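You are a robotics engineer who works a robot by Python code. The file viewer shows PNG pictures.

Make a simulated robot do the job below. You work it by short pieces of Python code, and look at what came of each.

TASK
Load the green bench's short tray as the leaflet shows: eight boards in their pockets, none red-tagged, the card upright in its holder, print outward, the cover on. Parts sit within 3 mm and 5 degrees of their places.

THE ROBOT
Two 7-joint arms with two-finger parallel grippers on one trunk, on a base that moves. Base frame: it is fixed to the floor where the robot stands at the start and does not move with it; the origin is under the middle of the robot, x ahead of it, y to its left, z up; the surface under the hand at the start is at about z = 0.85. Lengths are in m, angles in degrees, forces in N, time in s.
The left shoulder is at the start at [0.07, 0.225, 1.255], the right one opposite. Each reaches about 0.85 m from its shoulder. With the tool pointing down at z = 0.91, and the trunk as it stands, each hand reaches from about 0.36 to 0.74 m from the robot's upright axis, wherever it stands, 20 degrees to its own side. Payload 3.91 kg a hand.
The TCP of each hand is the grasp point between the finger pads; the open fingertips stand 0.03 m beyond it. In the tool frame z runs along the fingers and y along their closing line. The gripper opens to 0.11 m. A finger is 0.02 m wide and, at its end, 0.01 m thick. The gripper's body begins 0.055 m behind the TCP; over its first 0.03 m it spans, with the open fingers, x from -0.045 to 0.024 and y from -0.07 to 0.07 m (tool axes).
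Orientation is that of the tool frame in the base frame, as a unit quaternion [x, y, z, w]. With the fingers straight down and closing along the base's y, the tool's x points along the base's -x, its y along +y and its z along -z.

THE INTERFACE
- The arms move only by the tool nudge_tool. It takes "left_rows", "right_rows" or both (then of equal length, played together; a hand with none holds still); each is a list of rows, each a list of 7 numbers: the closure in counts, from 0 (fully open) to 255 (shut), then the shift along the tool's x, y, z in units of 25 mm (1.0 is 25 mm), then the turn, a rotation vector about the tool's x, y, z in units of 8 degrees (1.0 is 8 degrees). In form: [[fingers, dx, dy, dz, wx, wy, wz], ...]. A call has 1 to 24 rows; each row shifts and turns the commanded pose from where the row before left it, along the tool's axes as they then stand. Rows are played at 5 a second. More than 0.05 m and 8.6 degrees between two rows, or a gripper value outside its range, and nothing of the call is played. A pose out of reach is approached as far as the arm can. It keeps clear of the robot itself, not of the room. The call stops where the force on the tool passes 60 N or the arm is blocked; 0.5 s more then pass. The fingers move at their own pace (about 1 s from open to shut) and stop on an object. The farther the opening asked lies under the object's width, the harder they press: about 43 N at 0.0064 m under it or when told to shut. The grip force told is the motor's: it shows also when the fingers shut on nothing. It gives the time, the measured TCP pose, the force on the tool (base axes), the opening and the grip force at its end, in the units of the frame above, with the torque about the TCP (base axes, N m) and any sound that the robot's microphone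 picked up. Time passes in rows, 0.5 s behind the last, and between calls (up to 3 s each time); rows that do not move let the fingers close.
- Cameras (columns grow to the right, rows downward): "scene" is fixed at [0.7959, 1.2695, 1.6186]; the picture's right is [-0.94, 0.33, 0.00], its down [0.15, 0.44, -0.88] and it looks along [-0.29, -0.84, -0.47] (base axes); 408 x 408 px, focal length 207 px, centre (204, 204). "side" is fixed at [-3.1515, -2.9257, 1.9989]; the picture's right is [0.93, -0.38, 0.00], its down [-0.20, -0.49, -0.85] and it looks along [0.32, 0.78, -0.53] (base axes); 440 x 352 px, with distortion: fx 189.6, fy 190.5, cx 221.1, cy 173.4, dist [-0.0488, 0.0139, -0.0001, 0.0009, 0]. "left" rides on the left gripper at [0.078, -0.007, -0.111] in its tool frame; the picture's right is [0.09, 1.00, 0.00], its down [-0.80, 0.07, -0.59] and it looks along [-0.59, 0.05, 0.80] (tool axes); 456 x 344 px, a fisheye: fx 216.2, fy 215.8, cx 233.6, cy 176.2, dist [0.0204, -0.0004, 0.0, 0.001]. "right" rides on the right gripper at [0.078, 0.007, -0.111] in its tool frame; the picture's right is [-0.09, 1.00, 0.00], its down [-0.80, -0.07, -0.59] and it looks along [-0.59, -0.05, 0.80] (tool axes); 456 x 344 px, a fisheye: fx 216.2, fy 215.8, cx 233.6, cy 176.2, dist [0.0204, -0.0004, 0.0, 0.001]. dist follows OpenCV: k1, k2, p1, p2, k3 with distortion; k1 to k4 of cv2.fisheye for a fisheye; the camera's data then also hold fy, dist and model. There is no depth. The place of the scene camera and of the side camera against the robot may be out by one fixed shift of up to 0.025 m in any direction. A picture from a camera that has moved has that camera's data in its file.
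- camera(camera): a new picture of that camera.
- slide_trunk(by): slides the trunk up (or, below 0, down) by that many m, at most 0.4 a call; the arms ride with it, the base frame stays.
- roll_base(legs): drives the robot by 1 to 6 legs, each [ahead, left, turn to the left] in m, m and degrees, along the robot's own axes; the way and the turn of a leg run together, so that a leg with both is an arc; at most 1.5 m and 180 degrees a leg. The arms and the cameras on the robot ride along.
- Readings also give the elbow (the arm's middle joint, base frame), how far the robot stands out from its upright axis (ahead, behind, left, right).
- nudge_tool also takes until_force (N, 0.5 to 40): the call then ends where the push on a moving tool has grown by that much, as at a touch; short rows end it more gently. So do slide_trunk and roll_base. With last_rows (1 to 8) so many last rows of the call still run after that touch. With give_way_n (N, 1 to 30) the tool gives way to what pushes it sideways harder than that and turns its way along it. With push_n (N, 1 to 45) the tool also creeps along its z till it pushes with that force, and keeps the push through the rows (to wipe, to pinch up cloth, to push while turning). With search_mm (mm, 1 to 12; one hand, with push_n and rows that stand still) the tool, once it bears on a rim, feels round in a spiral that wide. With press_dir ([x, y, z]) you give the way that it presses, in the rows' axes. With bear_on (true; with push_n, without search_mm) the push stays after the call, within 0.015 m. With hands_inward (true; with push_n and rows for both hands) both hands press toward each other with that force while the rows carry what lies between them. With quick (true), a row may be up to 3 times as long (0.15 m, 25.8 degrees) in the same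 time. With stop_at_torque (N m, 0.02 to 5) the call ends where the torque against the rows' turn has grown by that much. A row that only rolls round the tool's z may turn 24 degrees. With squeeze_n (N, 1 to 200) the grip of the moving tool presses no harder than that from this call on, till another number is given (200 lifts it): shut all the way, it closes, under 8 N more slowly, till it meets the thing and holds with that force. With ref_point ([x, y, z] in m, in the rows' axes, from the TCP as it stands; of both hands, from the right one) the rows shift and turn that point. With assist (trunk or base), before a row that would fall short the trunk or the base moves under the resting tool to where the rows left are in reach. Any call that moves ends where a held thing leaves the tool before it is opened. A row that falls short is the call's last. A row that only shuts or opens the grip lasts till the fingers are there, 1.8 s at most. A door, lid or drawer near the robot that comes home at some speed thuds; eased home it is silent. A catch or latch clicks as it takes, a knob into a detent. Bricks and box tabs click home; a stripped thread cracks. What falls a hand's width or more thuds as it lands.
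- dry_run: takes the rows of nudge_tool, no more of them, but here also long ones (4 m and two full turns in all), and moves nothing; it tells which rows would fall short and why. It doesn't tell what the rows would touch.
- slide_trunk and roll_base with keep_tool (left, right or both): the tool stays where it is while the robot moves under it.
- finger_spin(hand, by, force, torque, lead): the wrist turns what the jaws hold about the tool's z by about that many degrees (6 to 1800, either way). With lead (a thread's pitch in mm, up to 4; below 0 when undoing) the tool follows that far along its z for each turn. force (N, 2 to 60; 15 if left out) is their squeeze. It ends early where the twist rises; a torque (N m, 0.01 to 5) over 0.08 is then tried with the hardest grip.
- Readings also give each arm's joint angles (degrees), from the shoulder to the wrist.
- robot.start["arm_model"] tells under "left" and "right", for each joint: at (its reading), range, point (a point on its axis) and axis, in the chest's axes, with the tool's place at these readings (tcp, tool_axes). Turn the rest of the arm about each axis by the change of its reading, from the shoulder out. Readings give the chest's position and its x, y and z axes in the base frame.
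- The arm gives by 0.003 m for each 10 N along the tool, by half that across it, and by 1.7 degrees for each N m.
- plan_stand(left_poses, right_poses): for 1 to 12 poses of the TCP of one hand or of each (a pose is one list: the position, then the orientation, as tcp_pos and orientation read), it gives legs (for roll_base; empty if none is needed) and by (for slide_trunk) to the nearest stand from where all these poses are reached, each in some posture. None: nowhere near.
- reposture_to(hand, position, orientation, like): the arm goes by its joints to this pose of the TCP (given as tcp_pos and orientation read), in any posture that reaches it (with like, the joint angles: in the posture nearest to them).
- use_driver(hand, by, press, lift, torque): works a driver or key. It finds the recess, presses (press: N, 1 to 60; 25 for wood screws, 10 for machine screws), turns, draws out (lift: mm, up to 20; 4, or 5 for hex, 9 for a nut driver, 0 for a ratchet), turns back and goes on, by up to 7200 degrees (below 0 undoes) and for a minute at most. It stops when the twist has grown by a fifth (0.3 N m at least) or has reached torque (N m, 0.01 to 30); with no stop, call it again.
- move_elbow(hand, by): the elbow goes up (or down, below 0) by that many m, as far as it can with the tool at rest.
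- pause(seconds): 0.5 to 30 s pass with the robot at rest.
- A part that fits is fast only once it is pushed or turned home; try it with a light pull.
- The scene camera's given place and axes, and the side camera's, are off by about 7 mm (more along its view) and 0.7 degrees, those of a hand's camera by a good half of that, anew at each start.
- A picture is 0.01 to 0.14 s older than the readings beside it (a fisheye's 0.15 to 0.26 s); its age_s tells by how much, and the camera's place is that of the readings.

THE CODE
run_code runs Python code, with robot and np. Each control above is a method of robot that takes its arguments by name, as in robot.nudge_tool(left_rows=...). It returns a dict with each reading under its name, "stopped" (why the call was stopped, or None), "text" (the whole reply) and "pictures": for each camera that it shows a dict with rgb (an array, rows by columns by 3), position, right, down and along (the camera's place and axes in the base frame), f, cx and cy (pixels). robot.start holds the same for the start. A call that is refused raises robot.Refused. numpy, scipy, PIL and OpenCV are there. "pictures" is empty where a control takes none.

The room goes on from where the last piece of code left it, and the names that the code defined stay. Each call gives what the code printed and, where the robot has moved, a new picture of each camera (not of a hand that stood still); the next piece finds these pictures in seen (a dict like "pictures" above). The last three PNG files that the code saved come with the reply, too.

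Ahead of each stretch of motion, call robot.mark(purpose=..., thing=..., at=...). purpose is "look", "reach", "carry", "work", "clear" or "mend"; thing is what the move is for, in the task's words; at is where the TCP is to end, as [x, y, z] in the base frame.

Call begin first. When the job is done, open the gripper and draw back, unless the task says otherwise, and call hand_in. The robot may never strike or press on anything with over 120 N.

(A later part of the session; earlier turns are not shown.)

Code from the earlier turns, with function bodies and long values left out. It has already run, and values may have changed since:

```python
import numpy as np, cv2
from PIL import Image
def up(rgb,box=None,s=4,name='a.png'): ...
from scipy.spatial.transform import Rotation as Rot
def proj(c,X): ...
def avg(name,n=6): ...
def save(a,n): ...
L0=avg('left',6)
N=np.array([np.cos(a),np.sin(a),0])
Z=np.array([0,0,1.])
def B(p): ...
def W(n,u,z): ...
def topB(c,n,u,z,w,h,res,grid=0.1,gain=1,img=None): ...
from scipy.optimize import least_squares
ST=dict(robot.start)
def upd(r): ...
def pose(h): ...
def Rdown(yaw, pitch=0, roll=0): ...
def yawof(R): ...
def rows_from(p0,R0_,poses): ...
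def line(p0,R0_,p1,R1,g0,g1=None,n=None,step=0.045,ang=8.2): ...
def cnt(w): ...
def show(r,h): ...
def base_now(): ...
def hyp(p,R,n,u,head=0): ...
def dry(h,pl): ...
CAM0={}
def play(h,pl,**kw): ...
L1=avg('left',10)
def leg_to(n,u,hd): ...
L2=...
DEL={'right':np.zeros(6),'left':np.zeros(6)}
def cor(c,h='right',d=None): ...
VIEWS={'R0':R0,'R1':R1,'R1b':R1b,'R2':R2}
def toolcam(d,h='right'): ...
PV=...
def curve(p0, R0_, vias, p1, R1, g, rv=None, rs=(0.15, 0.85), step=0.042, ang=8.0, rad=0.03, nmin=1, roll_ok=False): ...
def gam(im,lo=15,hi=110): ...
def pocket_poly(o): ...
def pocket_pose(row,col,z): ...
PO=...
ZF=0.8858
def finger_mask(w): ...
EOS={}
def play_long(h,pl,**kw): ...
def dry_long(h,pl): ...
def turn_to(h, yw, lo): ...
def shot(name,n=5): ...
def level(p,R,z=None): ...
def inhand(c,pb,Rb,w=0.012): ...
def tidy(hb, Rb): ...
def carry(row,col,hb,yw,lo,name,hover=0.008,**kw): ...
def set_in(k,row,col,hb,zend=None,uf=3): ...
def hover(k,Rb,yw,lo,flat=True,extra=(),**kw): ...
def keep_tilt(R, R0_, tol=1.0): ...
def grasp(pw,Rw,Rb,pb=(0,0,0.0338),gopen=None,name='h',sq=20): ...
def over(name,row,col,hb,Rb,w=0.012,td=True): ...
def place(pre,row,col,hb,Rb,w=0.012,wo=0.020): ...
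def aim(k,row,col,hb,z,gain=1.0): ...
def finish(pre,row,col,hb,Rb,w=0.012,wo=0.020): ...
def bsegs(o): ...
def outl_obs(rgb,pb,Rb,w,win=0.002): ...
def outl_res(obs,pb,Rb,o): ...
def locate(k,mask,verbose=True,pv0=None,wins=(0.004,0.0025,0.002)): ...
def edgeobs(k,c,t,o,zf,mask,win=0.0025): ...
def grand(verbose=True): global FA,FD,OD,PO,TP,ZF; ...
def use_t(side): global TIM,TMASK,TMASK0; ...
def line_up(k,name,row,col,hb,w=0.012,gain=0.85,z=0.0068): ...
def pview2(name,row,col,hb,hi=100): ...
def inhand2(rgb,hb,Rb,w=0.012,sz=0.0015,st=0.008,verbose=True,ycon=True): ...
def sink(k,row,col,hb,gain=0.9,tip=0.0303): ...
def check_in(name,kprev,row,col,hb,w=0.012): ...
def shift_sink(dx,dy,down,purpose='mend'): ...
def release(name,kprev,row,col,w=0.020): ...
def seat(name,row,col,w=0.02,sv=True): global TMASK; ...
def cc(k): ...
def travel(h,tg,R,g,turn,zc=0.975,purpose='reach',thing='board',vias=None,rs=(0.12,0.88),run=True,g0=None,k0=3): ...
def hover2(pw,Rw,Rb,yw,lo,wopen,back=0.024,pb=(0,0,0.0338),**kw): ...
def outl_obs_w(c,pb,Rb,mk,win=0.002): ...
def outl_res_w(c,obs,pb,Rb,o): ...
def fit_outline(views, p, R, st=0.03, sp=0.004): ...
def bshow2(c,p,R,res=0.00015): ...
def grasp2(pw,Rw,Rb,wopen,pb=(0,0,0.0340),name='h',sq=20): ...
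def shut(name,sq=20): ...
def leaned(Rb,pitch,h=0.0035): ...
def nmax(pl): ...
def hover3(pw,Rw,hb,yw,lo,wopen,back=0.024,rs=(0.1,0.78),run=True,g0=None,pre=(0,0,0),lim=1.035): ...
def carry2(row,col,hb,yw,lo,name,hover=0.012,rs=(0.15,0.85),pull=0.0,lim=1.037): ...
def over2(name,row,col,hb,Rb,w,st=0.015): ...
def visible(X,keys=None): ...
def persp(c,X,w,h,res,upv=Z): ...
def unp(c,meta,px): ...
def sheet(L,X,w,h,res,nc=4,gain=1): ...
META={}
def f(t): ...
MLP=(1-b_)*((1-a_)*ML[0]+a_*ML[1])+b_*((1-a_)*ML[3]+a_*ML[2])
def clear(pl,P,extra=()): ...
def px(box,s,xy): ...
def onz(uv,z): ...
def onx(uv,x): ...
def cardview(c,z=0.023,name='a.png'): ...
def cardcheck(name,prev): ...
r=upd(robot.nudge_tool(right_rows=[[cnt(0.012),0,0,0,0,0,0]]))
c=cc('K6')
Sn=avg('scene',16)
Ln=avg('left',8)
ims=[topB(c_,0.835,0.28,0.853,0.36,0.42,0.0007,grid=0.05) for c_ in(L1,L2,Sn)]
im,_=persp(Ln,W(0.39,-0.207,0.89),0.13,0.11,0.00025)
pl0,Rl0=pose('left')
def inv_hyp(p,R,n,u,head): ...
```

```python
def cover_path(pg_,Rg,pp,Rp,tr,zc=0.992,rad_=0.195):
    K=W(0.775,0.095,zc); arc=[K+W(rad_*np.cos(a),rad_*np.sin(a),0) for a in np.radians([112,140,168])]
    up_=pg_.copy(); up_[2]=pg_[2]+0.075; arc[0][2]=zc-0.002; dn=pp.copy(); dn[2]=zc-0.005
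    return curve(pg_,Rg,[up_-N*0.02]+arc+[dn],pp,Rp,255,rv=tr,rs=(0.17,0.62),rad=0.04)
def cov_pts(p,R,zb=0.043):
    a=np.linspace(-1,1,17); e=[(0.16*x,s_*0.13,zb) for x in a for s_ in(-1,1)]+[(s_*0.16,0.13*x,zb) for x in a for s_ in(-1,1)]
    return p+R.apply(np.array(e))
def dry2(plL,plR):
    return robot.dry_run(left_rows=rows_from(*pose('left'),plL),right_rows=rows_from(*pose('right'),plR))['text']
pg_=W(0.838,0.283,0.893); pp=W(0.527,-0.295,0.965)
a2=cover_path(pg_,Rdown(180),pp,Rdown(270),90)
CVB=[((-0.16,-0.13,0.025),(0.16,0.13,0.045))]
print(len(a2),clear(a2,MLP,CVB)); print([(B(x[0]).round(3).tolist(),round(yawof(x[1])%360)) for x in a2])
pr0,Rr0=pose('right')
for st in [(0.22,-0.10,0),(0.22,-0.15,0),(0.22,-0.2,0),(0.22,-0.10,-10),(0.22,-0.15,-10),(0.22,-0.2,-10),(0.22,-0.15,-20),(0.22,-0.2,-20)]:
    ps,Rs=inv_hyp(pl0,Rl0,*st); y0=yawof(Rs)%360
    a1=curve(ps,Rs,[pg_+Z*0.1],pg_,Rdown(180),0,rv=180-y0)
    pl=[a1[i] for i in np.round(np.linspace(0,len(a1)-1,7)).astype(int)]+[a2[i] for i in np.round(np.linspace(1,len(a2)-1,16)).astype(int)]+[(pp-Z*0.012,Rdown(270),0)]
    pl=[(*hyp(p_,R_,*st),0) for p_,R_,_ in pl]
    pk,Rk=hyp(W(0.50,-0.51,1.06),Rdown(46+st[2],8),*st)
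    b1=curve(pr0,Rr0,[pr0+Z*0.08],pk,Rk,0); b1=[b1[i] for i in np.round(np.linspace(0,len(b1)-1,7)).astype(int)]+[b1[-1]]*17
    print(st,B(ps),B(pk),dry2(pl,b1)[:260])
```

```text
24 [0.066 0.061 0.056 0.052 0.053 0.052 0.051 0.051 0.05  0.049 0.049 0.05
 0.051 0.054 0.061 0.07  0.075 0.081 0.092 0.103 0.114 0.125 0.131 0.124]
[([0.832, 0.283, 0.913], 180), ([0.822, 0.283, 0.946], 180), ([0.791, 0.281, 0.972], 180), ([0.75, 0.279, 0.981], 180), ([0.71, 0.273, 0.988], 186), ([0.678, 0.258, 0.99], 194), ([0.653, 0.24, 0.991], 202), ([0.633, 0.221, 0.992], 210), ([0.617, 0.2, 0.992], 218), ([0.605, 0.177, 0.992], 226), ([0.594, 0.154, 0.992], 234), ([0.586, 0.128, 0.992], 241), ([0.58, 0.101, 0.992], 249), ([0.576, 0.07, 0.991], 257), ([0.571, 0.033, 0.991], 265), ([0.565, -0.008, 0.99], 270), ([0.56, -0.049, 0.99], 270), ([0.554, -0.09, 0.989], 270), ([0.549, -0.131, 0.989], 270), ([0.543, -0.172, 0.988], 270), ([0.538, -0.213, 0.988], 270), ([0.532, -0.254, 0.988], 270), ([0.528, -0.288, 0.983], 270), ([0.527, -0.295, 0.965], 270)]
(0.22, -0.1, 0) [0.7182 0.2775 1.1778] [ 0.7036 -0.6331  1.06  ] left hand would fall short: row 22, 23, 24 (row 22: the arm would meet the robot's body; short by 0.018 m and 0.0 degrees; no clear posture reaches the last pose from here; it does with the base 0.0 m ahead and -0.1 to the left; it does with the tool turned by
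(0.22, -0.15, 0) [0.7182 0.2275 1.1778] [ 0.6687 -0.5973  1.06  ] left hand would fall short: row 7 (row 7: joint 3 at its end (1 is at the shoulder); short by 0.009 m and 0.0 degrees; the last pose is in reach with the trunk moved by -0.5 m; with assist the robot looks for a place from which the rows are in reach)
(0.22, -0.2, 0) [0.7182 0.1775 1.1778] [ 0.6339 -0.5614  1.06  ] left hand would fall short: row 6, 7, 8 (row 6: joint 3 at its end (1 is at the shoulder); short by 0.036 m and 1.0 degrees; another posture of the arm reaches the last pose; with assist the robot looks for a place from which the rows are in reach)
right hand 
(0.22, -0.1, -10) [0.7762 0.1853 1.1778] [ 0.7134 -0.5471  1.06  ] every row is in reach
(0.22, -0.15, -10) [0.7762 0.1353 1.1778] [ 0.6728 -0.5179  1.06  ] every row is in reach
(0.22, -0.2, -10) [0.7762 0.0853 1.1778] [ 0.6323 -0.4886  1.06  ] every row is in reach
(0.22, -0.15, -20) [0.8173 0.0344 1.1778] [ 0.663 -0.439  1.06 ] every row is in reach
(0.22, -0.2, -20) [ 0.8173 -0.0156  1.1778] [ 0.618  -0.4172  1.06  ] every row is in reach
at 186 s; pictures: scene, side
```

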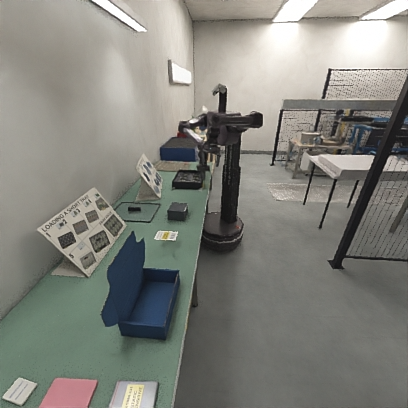

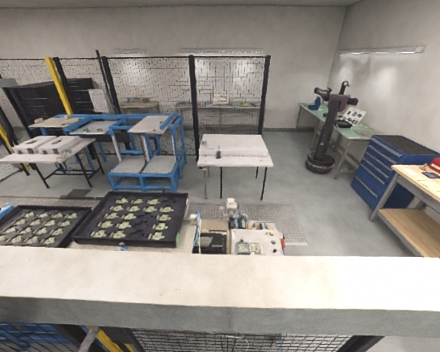

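```python
print(np.round(DEL['right'][:3]*1000,2),np.round(np.degrees(DEL['right'][3:]),2)); print({k:{a:np.round(b,4).tolist() for a,b in v.items()} for k,v in CAM0.items()})
a=Image.fromarray(gam(VIEWS['R1']['rgb'],10,130).astype(np.uint8)).crop((50,110,430,344)).resize((1520,936),Image.LANCZOS); a.save('a.png')
a=Image.fromarray(gam(Ln['rgb'],10,130).astype(np.uint8)).crop((37,110,417,344)).resize((1520,936),Image.LANCZOS).transpose(Image.FLIP_LEFT_RIGHT); a.save('b.png')
```

```text
[ 0.55 -0.   -0.85] [-0.1  -0.14  0.15]
{'left': {'pos': [0.0777, -0.0072, -0.111], 'right': [0.0905, 0.9959, -0.0013], 'down': [-0.8007, 0.072, -0.5948], 'along': [-0.5923, 0.0549, 0.8039]}, 'right': {'pos': [0.079, 0.0065, -0.1117], 'right': [-0.0892, 0.996, 0.0011], 'down': [-0.8004, -0.071, -0.5953], 'along': [-0.5928, -0.0541, 0.8035]}}
at 186 s; pictures: a.png, b.png
```

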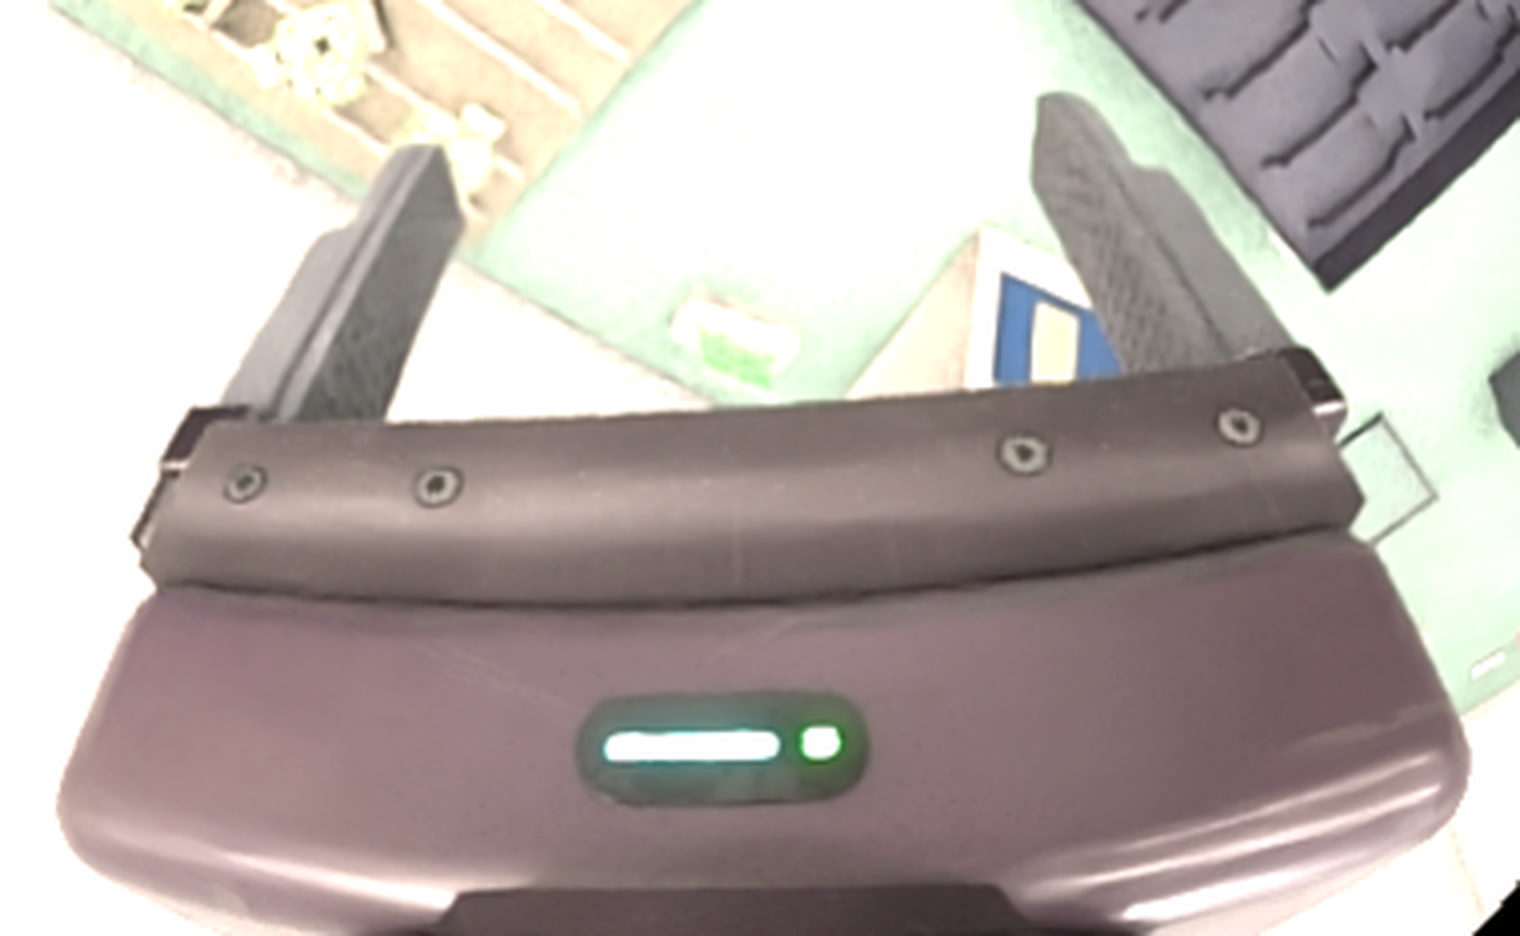

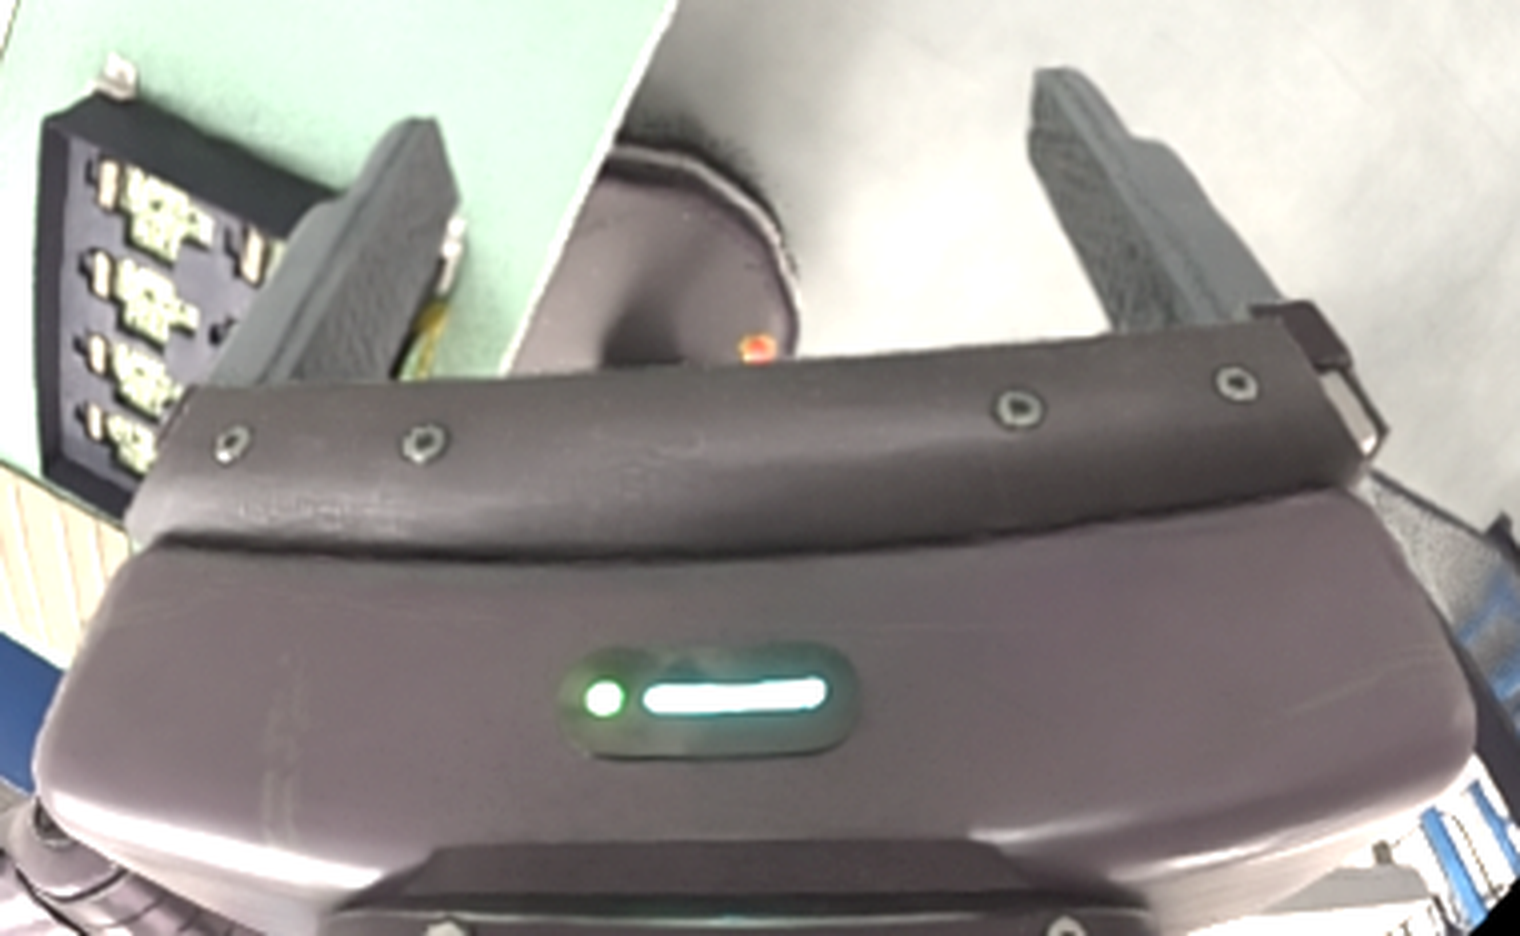

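```python
pr_=lambda xy: px((50,110),4,xy)
pl_=lambda xy: px((37,110),4,(1519-xy[0],xy[1]))
# name: right(-y), right(+y), left picture mirrored (left side = +y), (right side = -y), start guess
FE={'s_out':((245,484),(1239,426),(232,443),(1237,384),(0.024,0.05,-0.06)),
's_in':((437,486),(1024,453),(424,443),(1019,408),(0.024,0.03,-0.06)),
'led':((604,746),(841,742),(585,699),(828,692),(0.028,0.008,-0.09)),
'tipf':((441,145),(1038,95),(436,119),(1035,70),(0.008,0.055,0.03)),
'tipb':((466,226),(1032,178),(462,203),(1028,155),(-0.008,0.055,0.03)),
'step':((322,235),(1163,170),(315,207),(1165,142),(0.012,0.068,0.0)),
'brk':((458,893),(998,886),(437,850),(978,840),(0.03,0.017,-0.1))}
tr_=toolcam(DEL['right'])
def f(x):
    tl=toolcam(x[:6],'left'); out=[x[:3]/0.005,x[3:6]/0.02]
    for i,(k,v) in enumerate(FE.items()):
        P=x[6+3*i:9+3*i]; M=P*[1,-1,1]; s_=0.25 if k in('s_out','s_in','led') else 0.5
        out+=[(proj(tr_,M)-pr_(v[0]))/s_,(proj(tr_,P)-pr_(v[1]))/s_,(proj(tl,P)-pl_(v[2]))/s_,(proj(tl,M)-pl_(v[3]))/s_]
        if k[:2]=='s_': out.append([(P[0]-0.024)/0.002])
        if k[:3]=='tip': out.append([(P[1]-0.055)/0.0007])
        if k in('led','brk'): out.append([(P[0]-0.028)/0.006])
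    return np.concatenate(out)
s=least_squares(f,np.r_[np.zeros(6),np.concatenate([v[4] for v in FE.values()])],x_scale=0.001)
sd=np.sqrt(np.diag(np.linalg.inv(s.jac.T@s.jac)))
print(np.round(s.x[:3]*1000,1),np.round(np.degrees(s.x[3:6]),2),'sd',np.round(sd[:3]*1000,1),np.round(np.degrees(sd[3:6]),2),'rms',np.sqrt(np.mean(s.fun**2)))
print(dict(zip(FE,np.round(s.x[6:].reshape(-1,3)*1000,1).tolist()))); DL=s.x[:6].copy()
ims=[]
for d in(np.zeros(6),DL):
    row=[]
    for c_ in(L0,Ln):
        c_=dict(c_); 
        if c_.get('rgb') is L0['rgb']: c_['_tp']=(np.array(robot.start['left_tcp_pos']),Rot.from_quat(robot.start['left_orientation']))
        else: c_['_tp']=pose('left')
        c2=cor(c_,'left',d); im=topB(c2,0.527,-0.295,ZF,0.36,0.3,0.0005,grid=0,gain=2.0)
        for r_ in range(2):
            for k_ in range(4):
                O,Rw=pocket_pose(r_,k_,ZF); q=B(O+Rw.apply(np.c_[pocket_poly(PO),np.zeros(len(pocket_poly(PO)))]))
                cv2.polylines(im,[np.round(np.c_[(-0.295+0.18-q[:,1])/0.0005,(0.677-q[:,0])/0.0005]).astype(np.int32)],True,(255,0,0),1)
        row.append(im)
    ims.append(np.hstack(row))
save(np.vstack(ims),'a.png')
```

```text
[-1.5 -0.2 -3.4] [-0.38 -0.46 -0.32] sd [0.2 0.1 0.1] [0.07 0.15 0.09] rms 0.8810987071378672
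{'s_out': [22.5, 47.3, -65.6], 's_in': [21.1, 26.6, -64.4], 'led': [20.8, 8.3, -89.1], 'tipf': [11.3, 54.9, 24.4], 'tipb': [-7.3, 55.3, 25.1], 'step': [13.4, 66.2, -6.9], 'brk': [21.1, 17.2, -100.8]}
at 186 s; pictures: a.png
```

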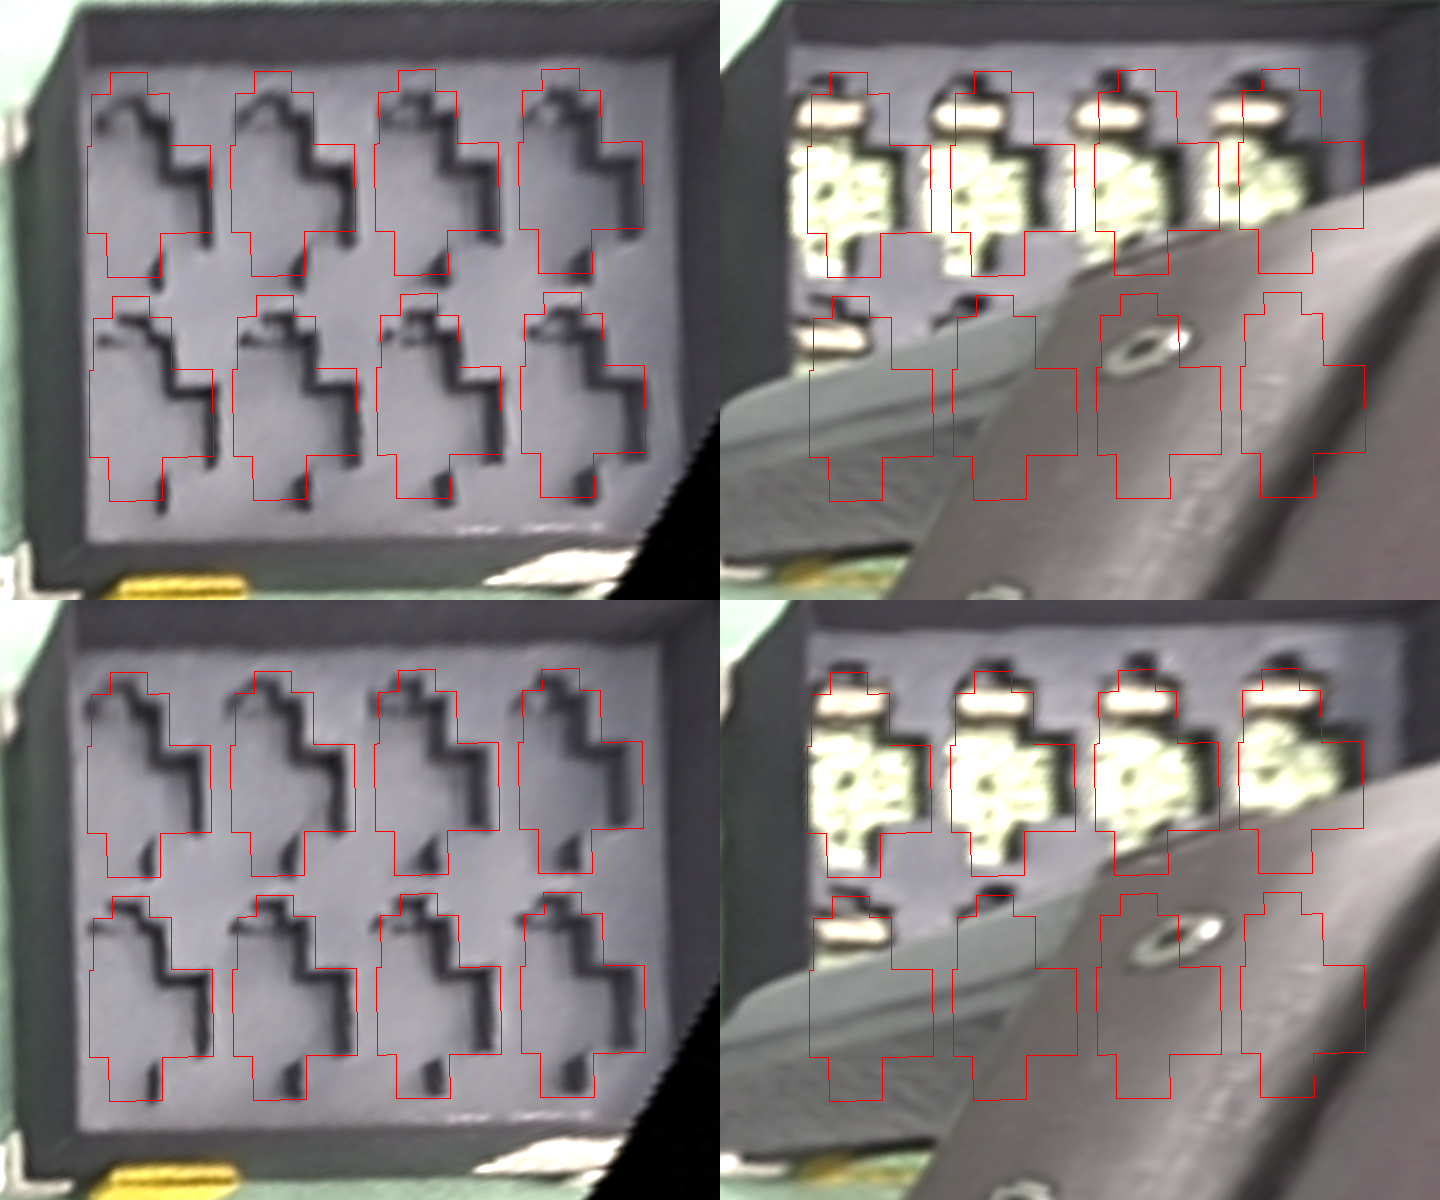

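```python
DEL['left']=DL
st=(0.22,-0.125,-11)
pr0,Rr0=pose('right'); pl0,Rl0=pose('left')
pk,Rk=hyp(W(0.50,-0.51,1.06),Rdown(46+st[2],8),*st)
bR=curve(pr0,Rr0,[pr0+Z*0.085],pk,Rk,cnt(0.09),rs=(0.2,0.9),rad=0.04); bR=[(a,b,cnt(0.012) if i<2 else g_) for i,(a,b,g_) in enumerate(bR)]
ph_,Rh_=hyp(W(0.838,0.283,1.08),Rdown(180,-10),*st)
bL=line(pl0,Rl0,ph_,Rh_,cnt(0.045),n=len(bR))
print(len(bR),B(pk),yawof(Rk),B(ph_),yawof(Rh_)); print(dry2(bL,bR)); print([B(x[0]).round(3).tolist() for x in bR[:4]])
leg=leg_to(*st); print(leg)
# sweep of both hands during the roll
bp,bRot=base_now(); swR=[];swL=[]
for s_ in np.linspace(0,1,12):
    th=np.radians(leg[2])*s_+1e-9; M=np.array([[np.sin(th),-(1-np.cos(th))],[1-np.cos(th),np.sin(th)]])/th
    d=bRot.apply(np.r_[M@np.array(leg[:2])*s_,0]); T=Rot.from_euler('z',th)
    swR.append((bp+d+T.apply(pk-bp),T*Rk,0)); swL.append((bp+d+T.apply(ph_-bp),T*Rh_,0))
    print(B(bp+d)[:2],B(swR[-1][0]),B(swL[-1][0]))
print(clear(swR,MLP).min(),clear(swL,MLP).min())
```

```text
14 [ 0.693  -0.5242  1.06  ] 90.19999999999999 [0.2347 0.206  1.08  ] -124.80000000000004
every row is in reach
[[0.392, -0.208, 0.968], [0.393, -0.208, 1.002], [0.408, -0.225, 1.032], [0.436, -0.253, 1.037]]
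[0.12455479045484096, 0.40702083597481636, -55.2]
[ 0.217  -0.5344] [ 0.693  -0.5242  1.06  ] [0.2347 0.206  1.08  ]
[ 0.2009 -0.4992] [ 0.6759 -0.5307  1.06  ] [0.2832 0.2367 1.08  ]
[ 0.1879 -0.4628] [ 0.6583 -0.5357  1.06  ] [0.3343 0.2631 1.08  ]
[ 0.1781 -0.4254] [ 0.6404 -0.5391  1.06  ] [0.3875 0.285  1.08  ]
[ 0.1716 -0.3872] [ 0.6222 -0.541   1.06  ] [0.4423 0.3021 1.08  ]
[ 0.1685 -0.3487] [ 0.6039 -0.5413  1.06  ] [0.4985 0.3143 1.08  ]
[ 0.1688 -0.31  ] [ 0.5856 -0.5399  1.06  ] [0.5555 0.3216 1.08  ]
[ 0.1725 -0.2715] [ 0.5676 -0.537   1.06  ] [0.6129 0.3238 1.08  ]
[ 0.1795 -0.2334] [ 0.5499 -0.5325  1.06  ] [0.6703 0.3211 1.08  ]
[ 0.1898 -0.1961] [ 0.5326 -0.5265  1.06  ] [0.7272 0.3133 1.08  ]
[ 0.2033 -0.1599] [ 0.5159 -0.5189  1.06  ] [0.7833 0.3006 1.08  ]
[ 0.22  -0.125] [ 0.5  -0.51  1.06] [0.838 0.283 1.08 ]
0.247 0.107
at 186 s; pictures: scene, side
```

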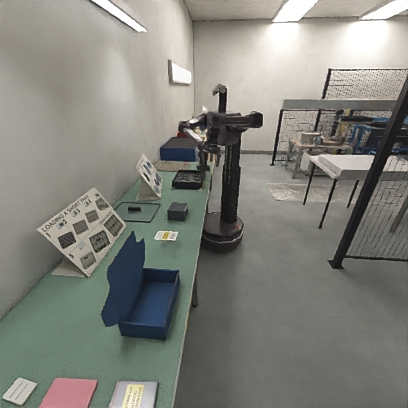

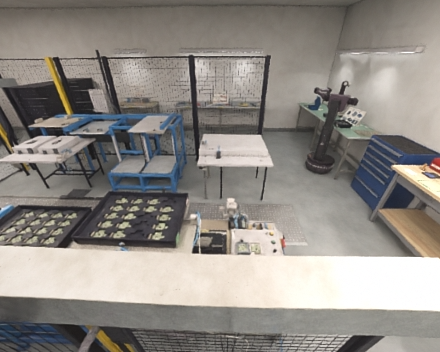

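```python
robot.mark(purpose='clear',thing='card',at=[float(x) for x in pk])
r=upd(robot.nudge_tool(left_rows=rows_from(pl0,Rl0,bL),right_rows=rows_from(pr0,Rr0,bR))); show(r,'right'); show(r,'left')
shot('K7',6); K7L=avg('left',4); K7L['_tp']=pose('left')
if not r['stopped']:
    leg=leg_to(*st); robot.mark(purpose='reach',thing='cover',at=[float(x) for x in W(0.838,0.283,1.08)])
    r=upd(robot.roll_base(legs=[leg])); show(r,'right'); show(r,'left'); print(B(base_now()[0]),ST['robot x, y, heading'][2]+24.4)
    def lshot(name,n=8):
        c=avg('left',n); c['_tp']=pose('left'); LV[name]=c; return cor(c,'left')
    LV={}; cl=lshot('C1'); shot('P1',10)
    up(cl['rgb'],None,2,'a.png'); up(VIEWS['P1']['rgb'],None,2,'b.png'); save(topB(cl,0.838,0.283,0.857,0.36,0.42,0.0005,grid=0.05),'c.png')
```

```text
right t 190.1 B [ 0.6916 -0.526   1.0635] yaw 90.20 z [ 0.0016  0.1318 -0.9913] w 0.0902 gf 0.1 F [0.5, -0.2, 0.2] q [110.7, 88.7, -117.9, 130.1, -76.4, -3.8, 84.3] stop None
left t 190.1 B [0.2366 0.2059 1.0789] yaw -125.09 z [ 0.0994  0.1393 -0.9852] w 0.0447 gf 0.1 F [0.5, 0.5, 0.0] q [113.1, 66.2, -127.5, 73.7, -67.2, 10.3, -71.0] stop None
right t 193.4 B [ 0.5022 -0.4953  1.0625] yaw 36.97 z [ 0.1143  0.0771 -0.9905] w 0.0902 gf 0.0 F [0.4, 0.7, -1.0] q [110.6, 89.2, -117.8, 130.4, -76.2, -4.2, 84.1] stop None
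left t 193.4 B [0.8174 0.3069 1.0791] yaw -178.39 z [ 0.1692  0.0023 -0.9856] w 0.0447 gf 0.0 F [-0.2, -1.1, -0.9] q [113.0, 66.2, -127.5, 73.7, -67.2, 10.3, -71.0] stop None
[ 0.2097 -0.1197  0.    ] -9.399999999999999
at 193 s; pictures: scene, right, left, side, a.png, b.png, c.png
```

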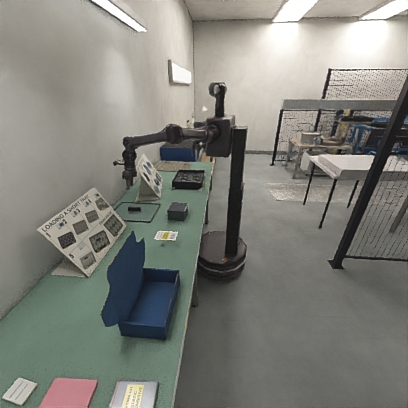

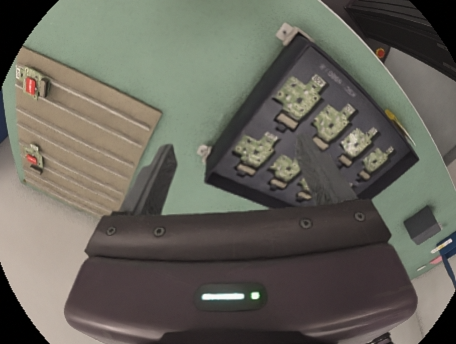

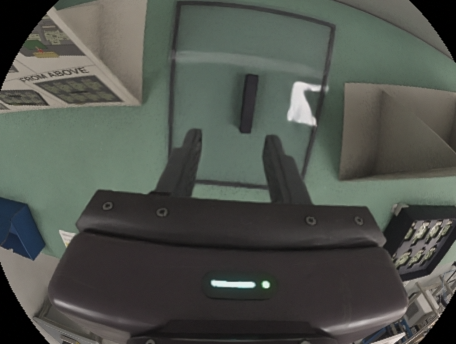

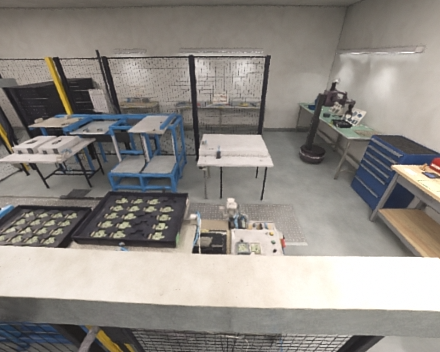

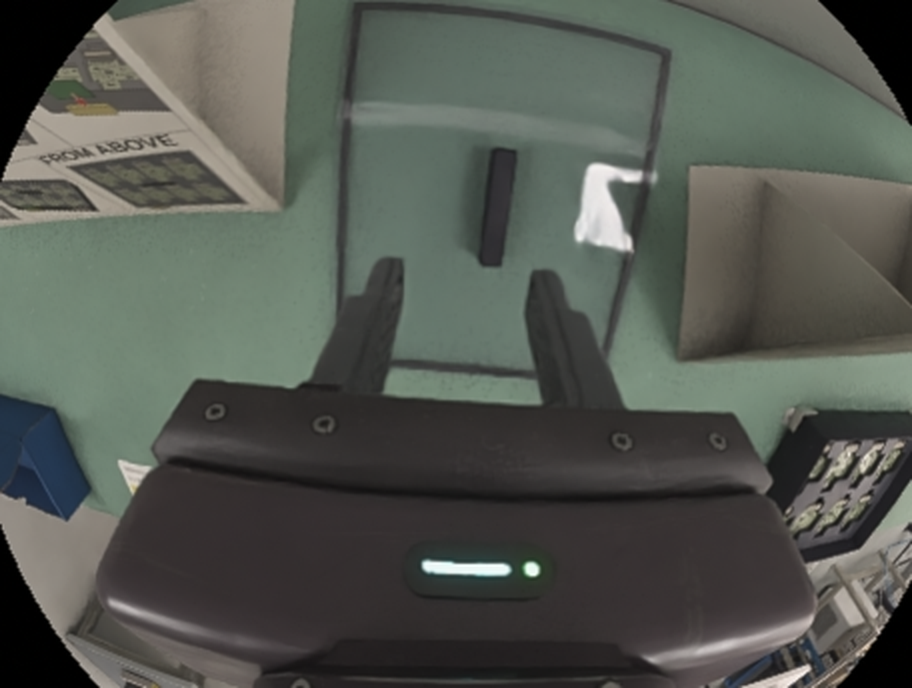

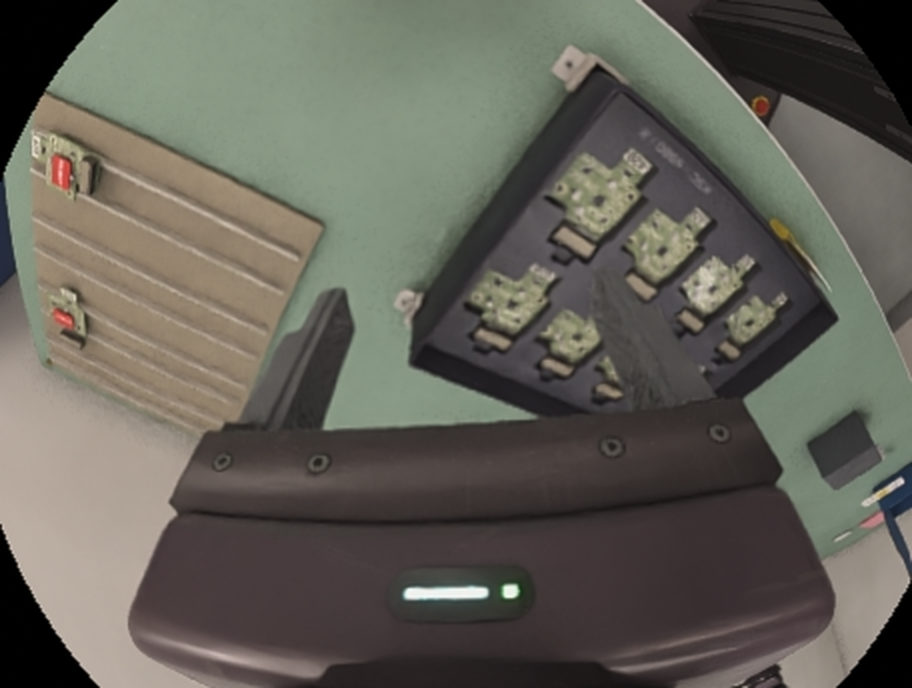

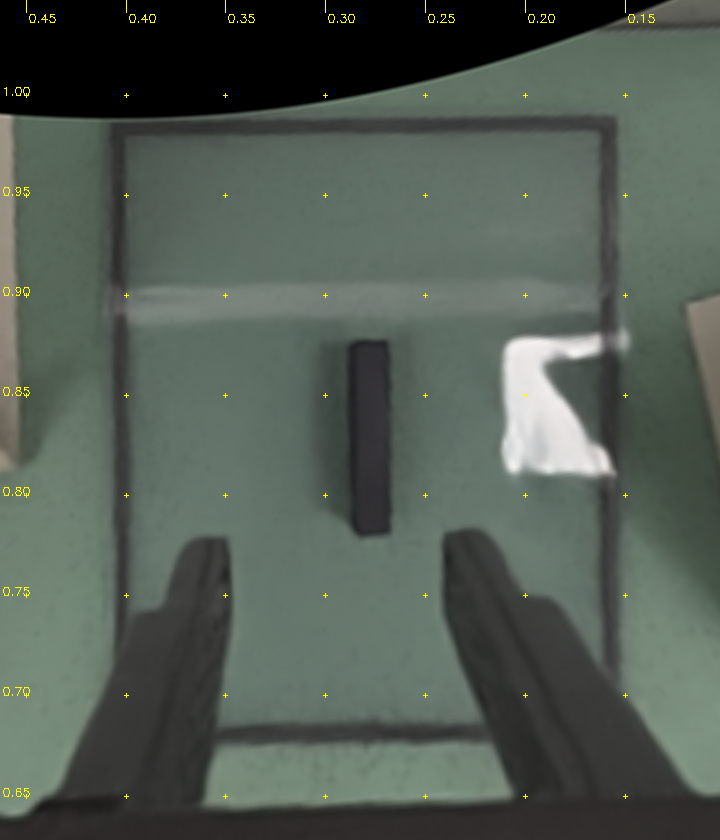

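```python
EOS['P1']=locate('P1',finger_mask(0.09),wins=(0.006,0.004,0.003)); c=cc('P1')
im,META['P1']=persp(c,W(0.391,-0.2087,0.89),0.10,0.08,0.0001); im=np.ascontiguousarray(gam(im,0,170).astype(np.uint8))
def topx(c,meta,X):
    O,r_,dn,w,h,res=meta; C=c['position']; nn=np.cross(r_,dn); Y=C+(X-C)*((O-C)@nn)/((X-C)@nn); return int(((Y-O)@r_+w/2)/res),int(((Y-O)@dn+h/2)/res)
for u_ in(-0.2364,-0.1812):
    for z in(0.877,0.911,0.921): cv2.drawMarker(im,topx(c,META['P1'],W(0.391+(-0.2087-u_)*0.009,u_,z)),(255,0,0) if z<0.92 else(0,0,255),0,12,1)
save(im,'a.png')
save(topB(c,0.53,-0.295,0.914,0.37,0.31,0.0003,grid=0.05,gain=1.8),'b.png')
tiles=[topB(cl,n_,u_,0.857,0.05,0.05,0.0001,grid=0.01,gain=1.5) for n_,u_ in((0.98,0.40),(0.985,0.16),(0.88,0.16),(0.68,0.28),(0.895,0.405))]+[topB(cl,0.83,0.28,0.885,0.1,0.1,0.0002,grid=0.01,gain=1.8)]
save(np.vstack([np.hstack(tiles[:3]),np.hstack(tiles[3:])]),'c.png')
```

```text
P1 edges 16 nx 8 shift [-1.  -0.7 -0.3] [ 0.05  0.08 -0.06] sd [0.7 0.7 0.9] rms 0.71
at 193 s; pictures: a.png, b.png, c.png
```

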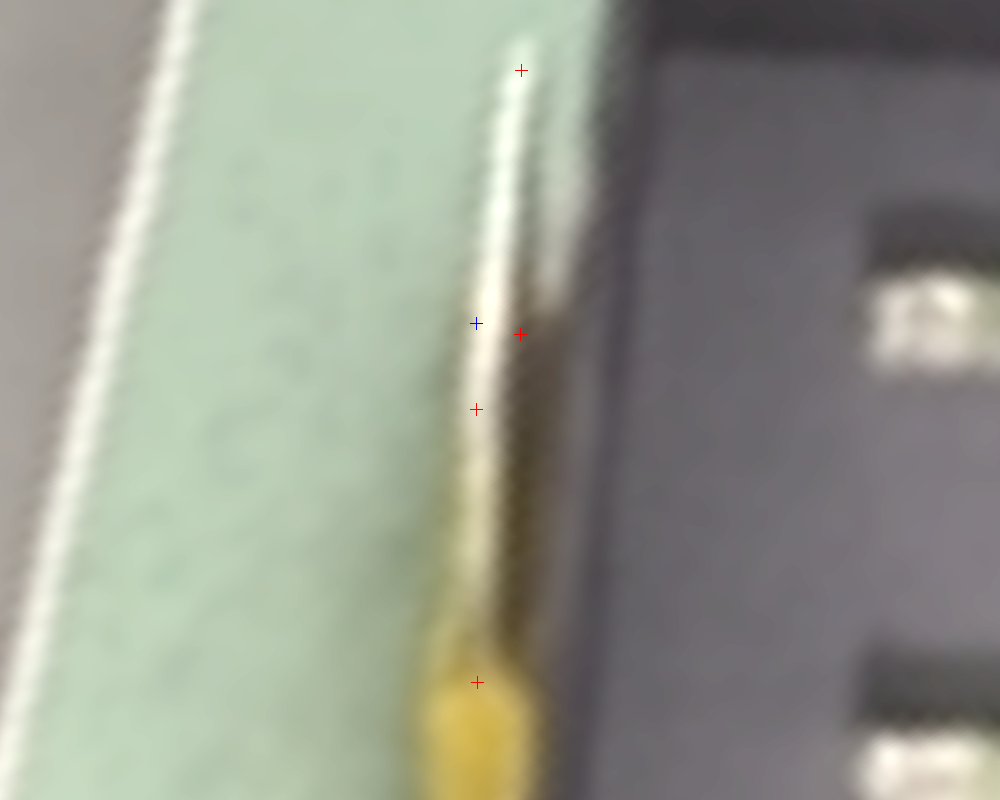

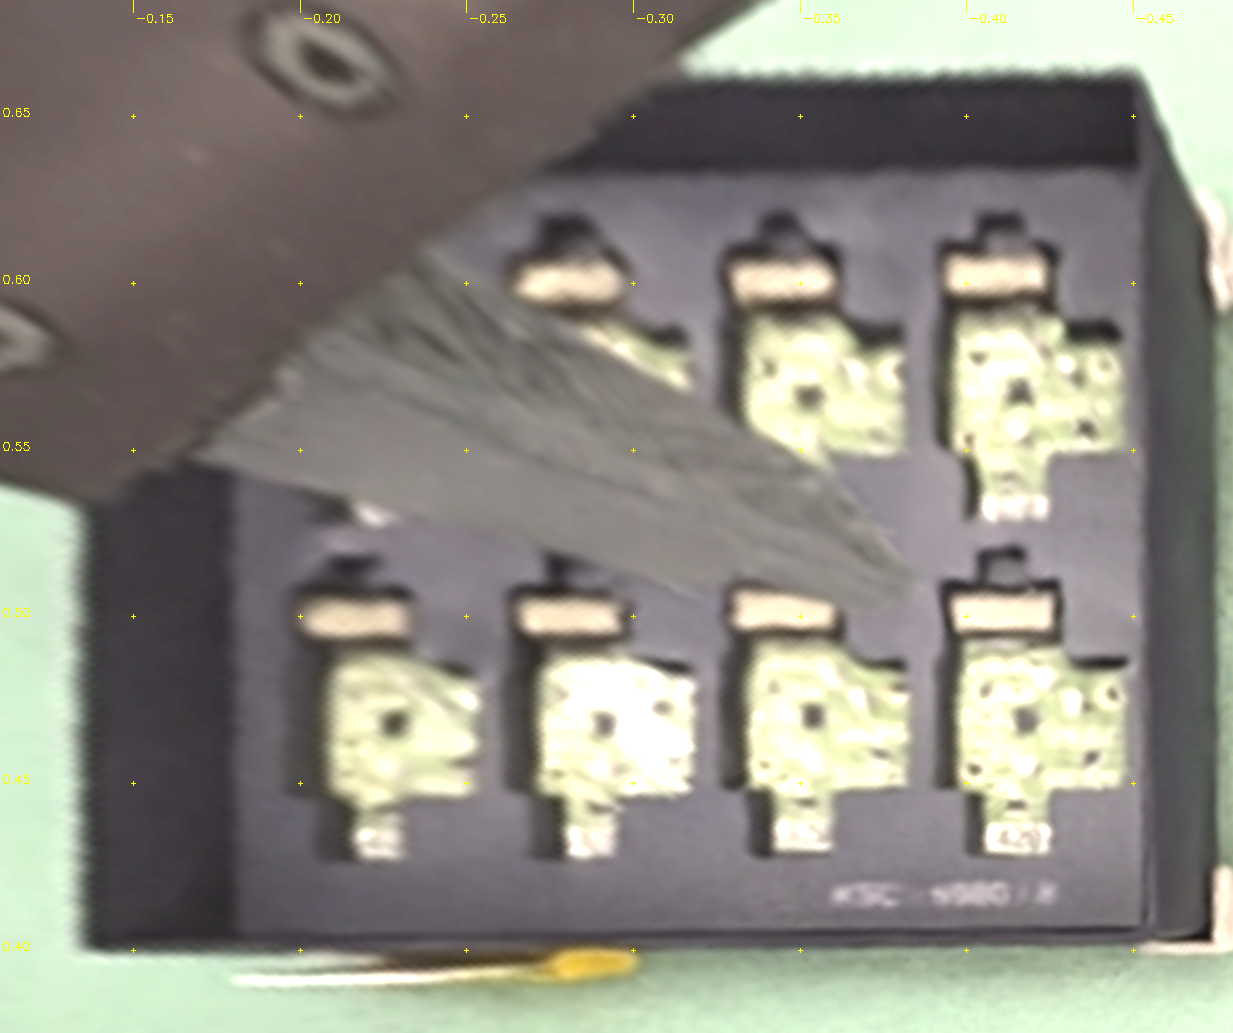

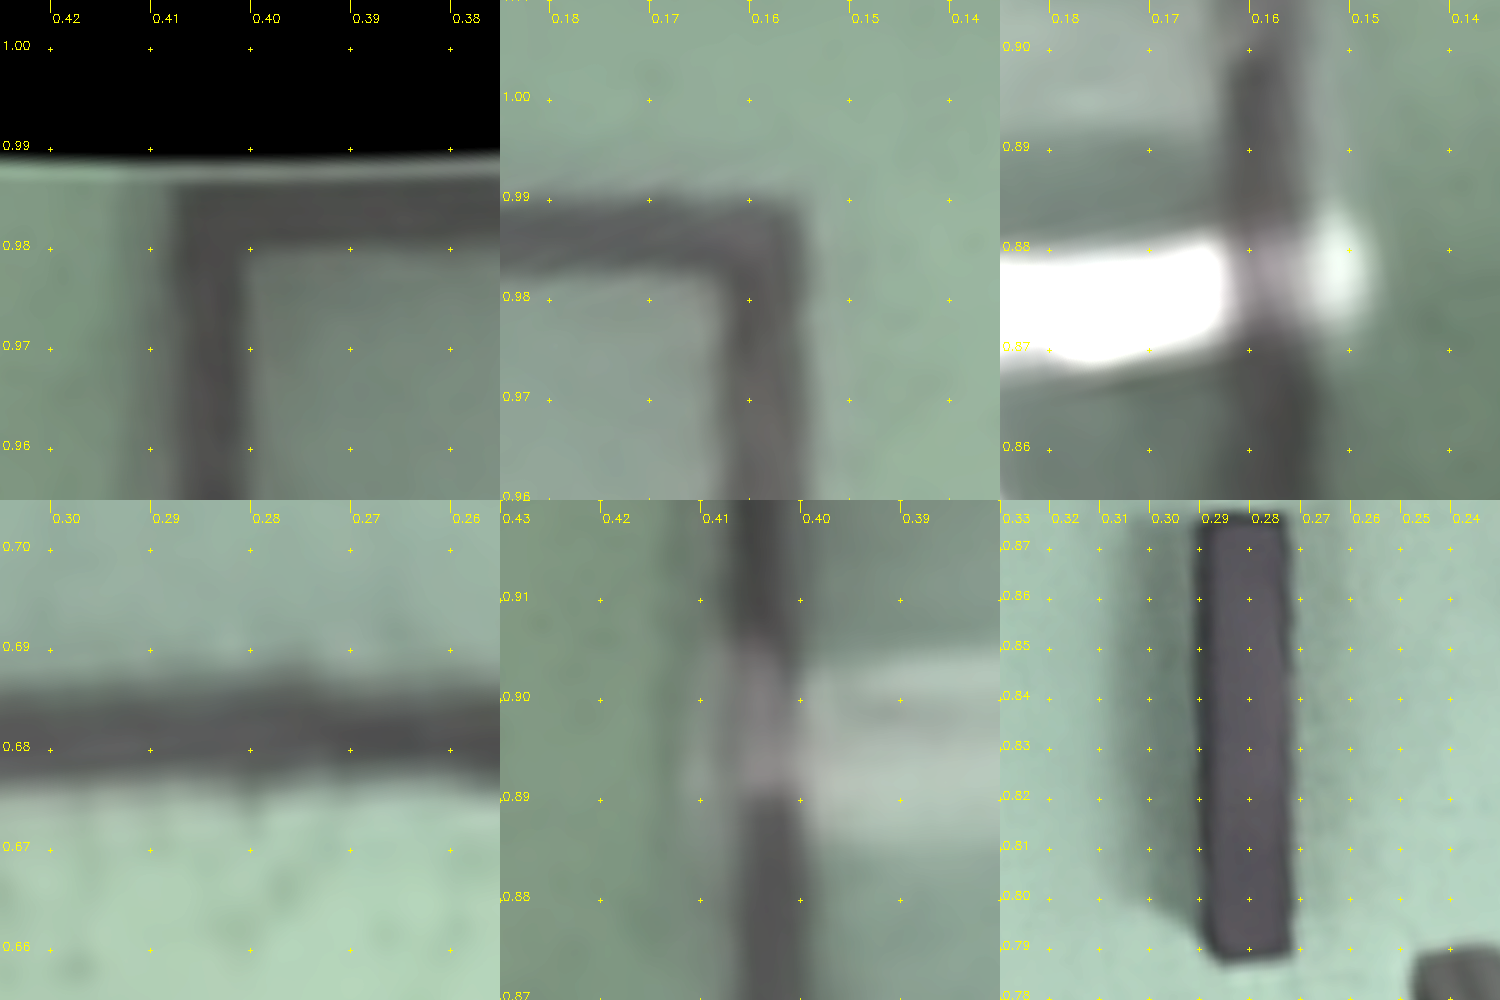

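```python
p0,R0_=pose('left'); Rg=Rdown(180.7); tg=W(0.8325,0.2805,0.928)
pl=curve(p0,R0_,[tg+Z*0.06],tg,Rg,cnt(0.045),rs=(0.0,0.8),rad=0.04,step=0.036)
a2=cover_path(W(0.8325,0.2805,0.8955),Rg,W(0.532,-0.295,0.968),Rdown(270.5),89.8)
t=dry_long('left',pl+a2+[(W(0.532,-0.295,0.95),Rdown(270.5),255)]); print(len(pl),clear(pl,MLP).min(),t)
if 'every row' in t:
    robot.mark(purpose='reach',thing='cover',at=[float(x) for x in tg])
    r=play('left',pl)
    cl=lshot('C2'); up(cl['rgb'],None,2,'a.png'); save(topB(cl,0.83,0.28,0.885,0.1,0.14,0.00015,grid=0.01,gain=1.8),'b.png'); save(topB(cl,0.838,0.283,0.857,0.36,0.42,0.0005,grid=0.05),'c.png')
```

```text
6 0.103 every row is in reach
left t 195.1 B [0.831  0.2775 0.9265] yaw -179.25 z [ 0.0015  0.0024 -1.    ] w 0.0447 gf 0.0 F [0.7, -0.2, 0.3] q [85.5, 45.7, -126.0, 47.6, -56.6, 22.5, -70.1] stop None
at 195 s; pictures: scene, left, side, a.png, b.png, c.png
```

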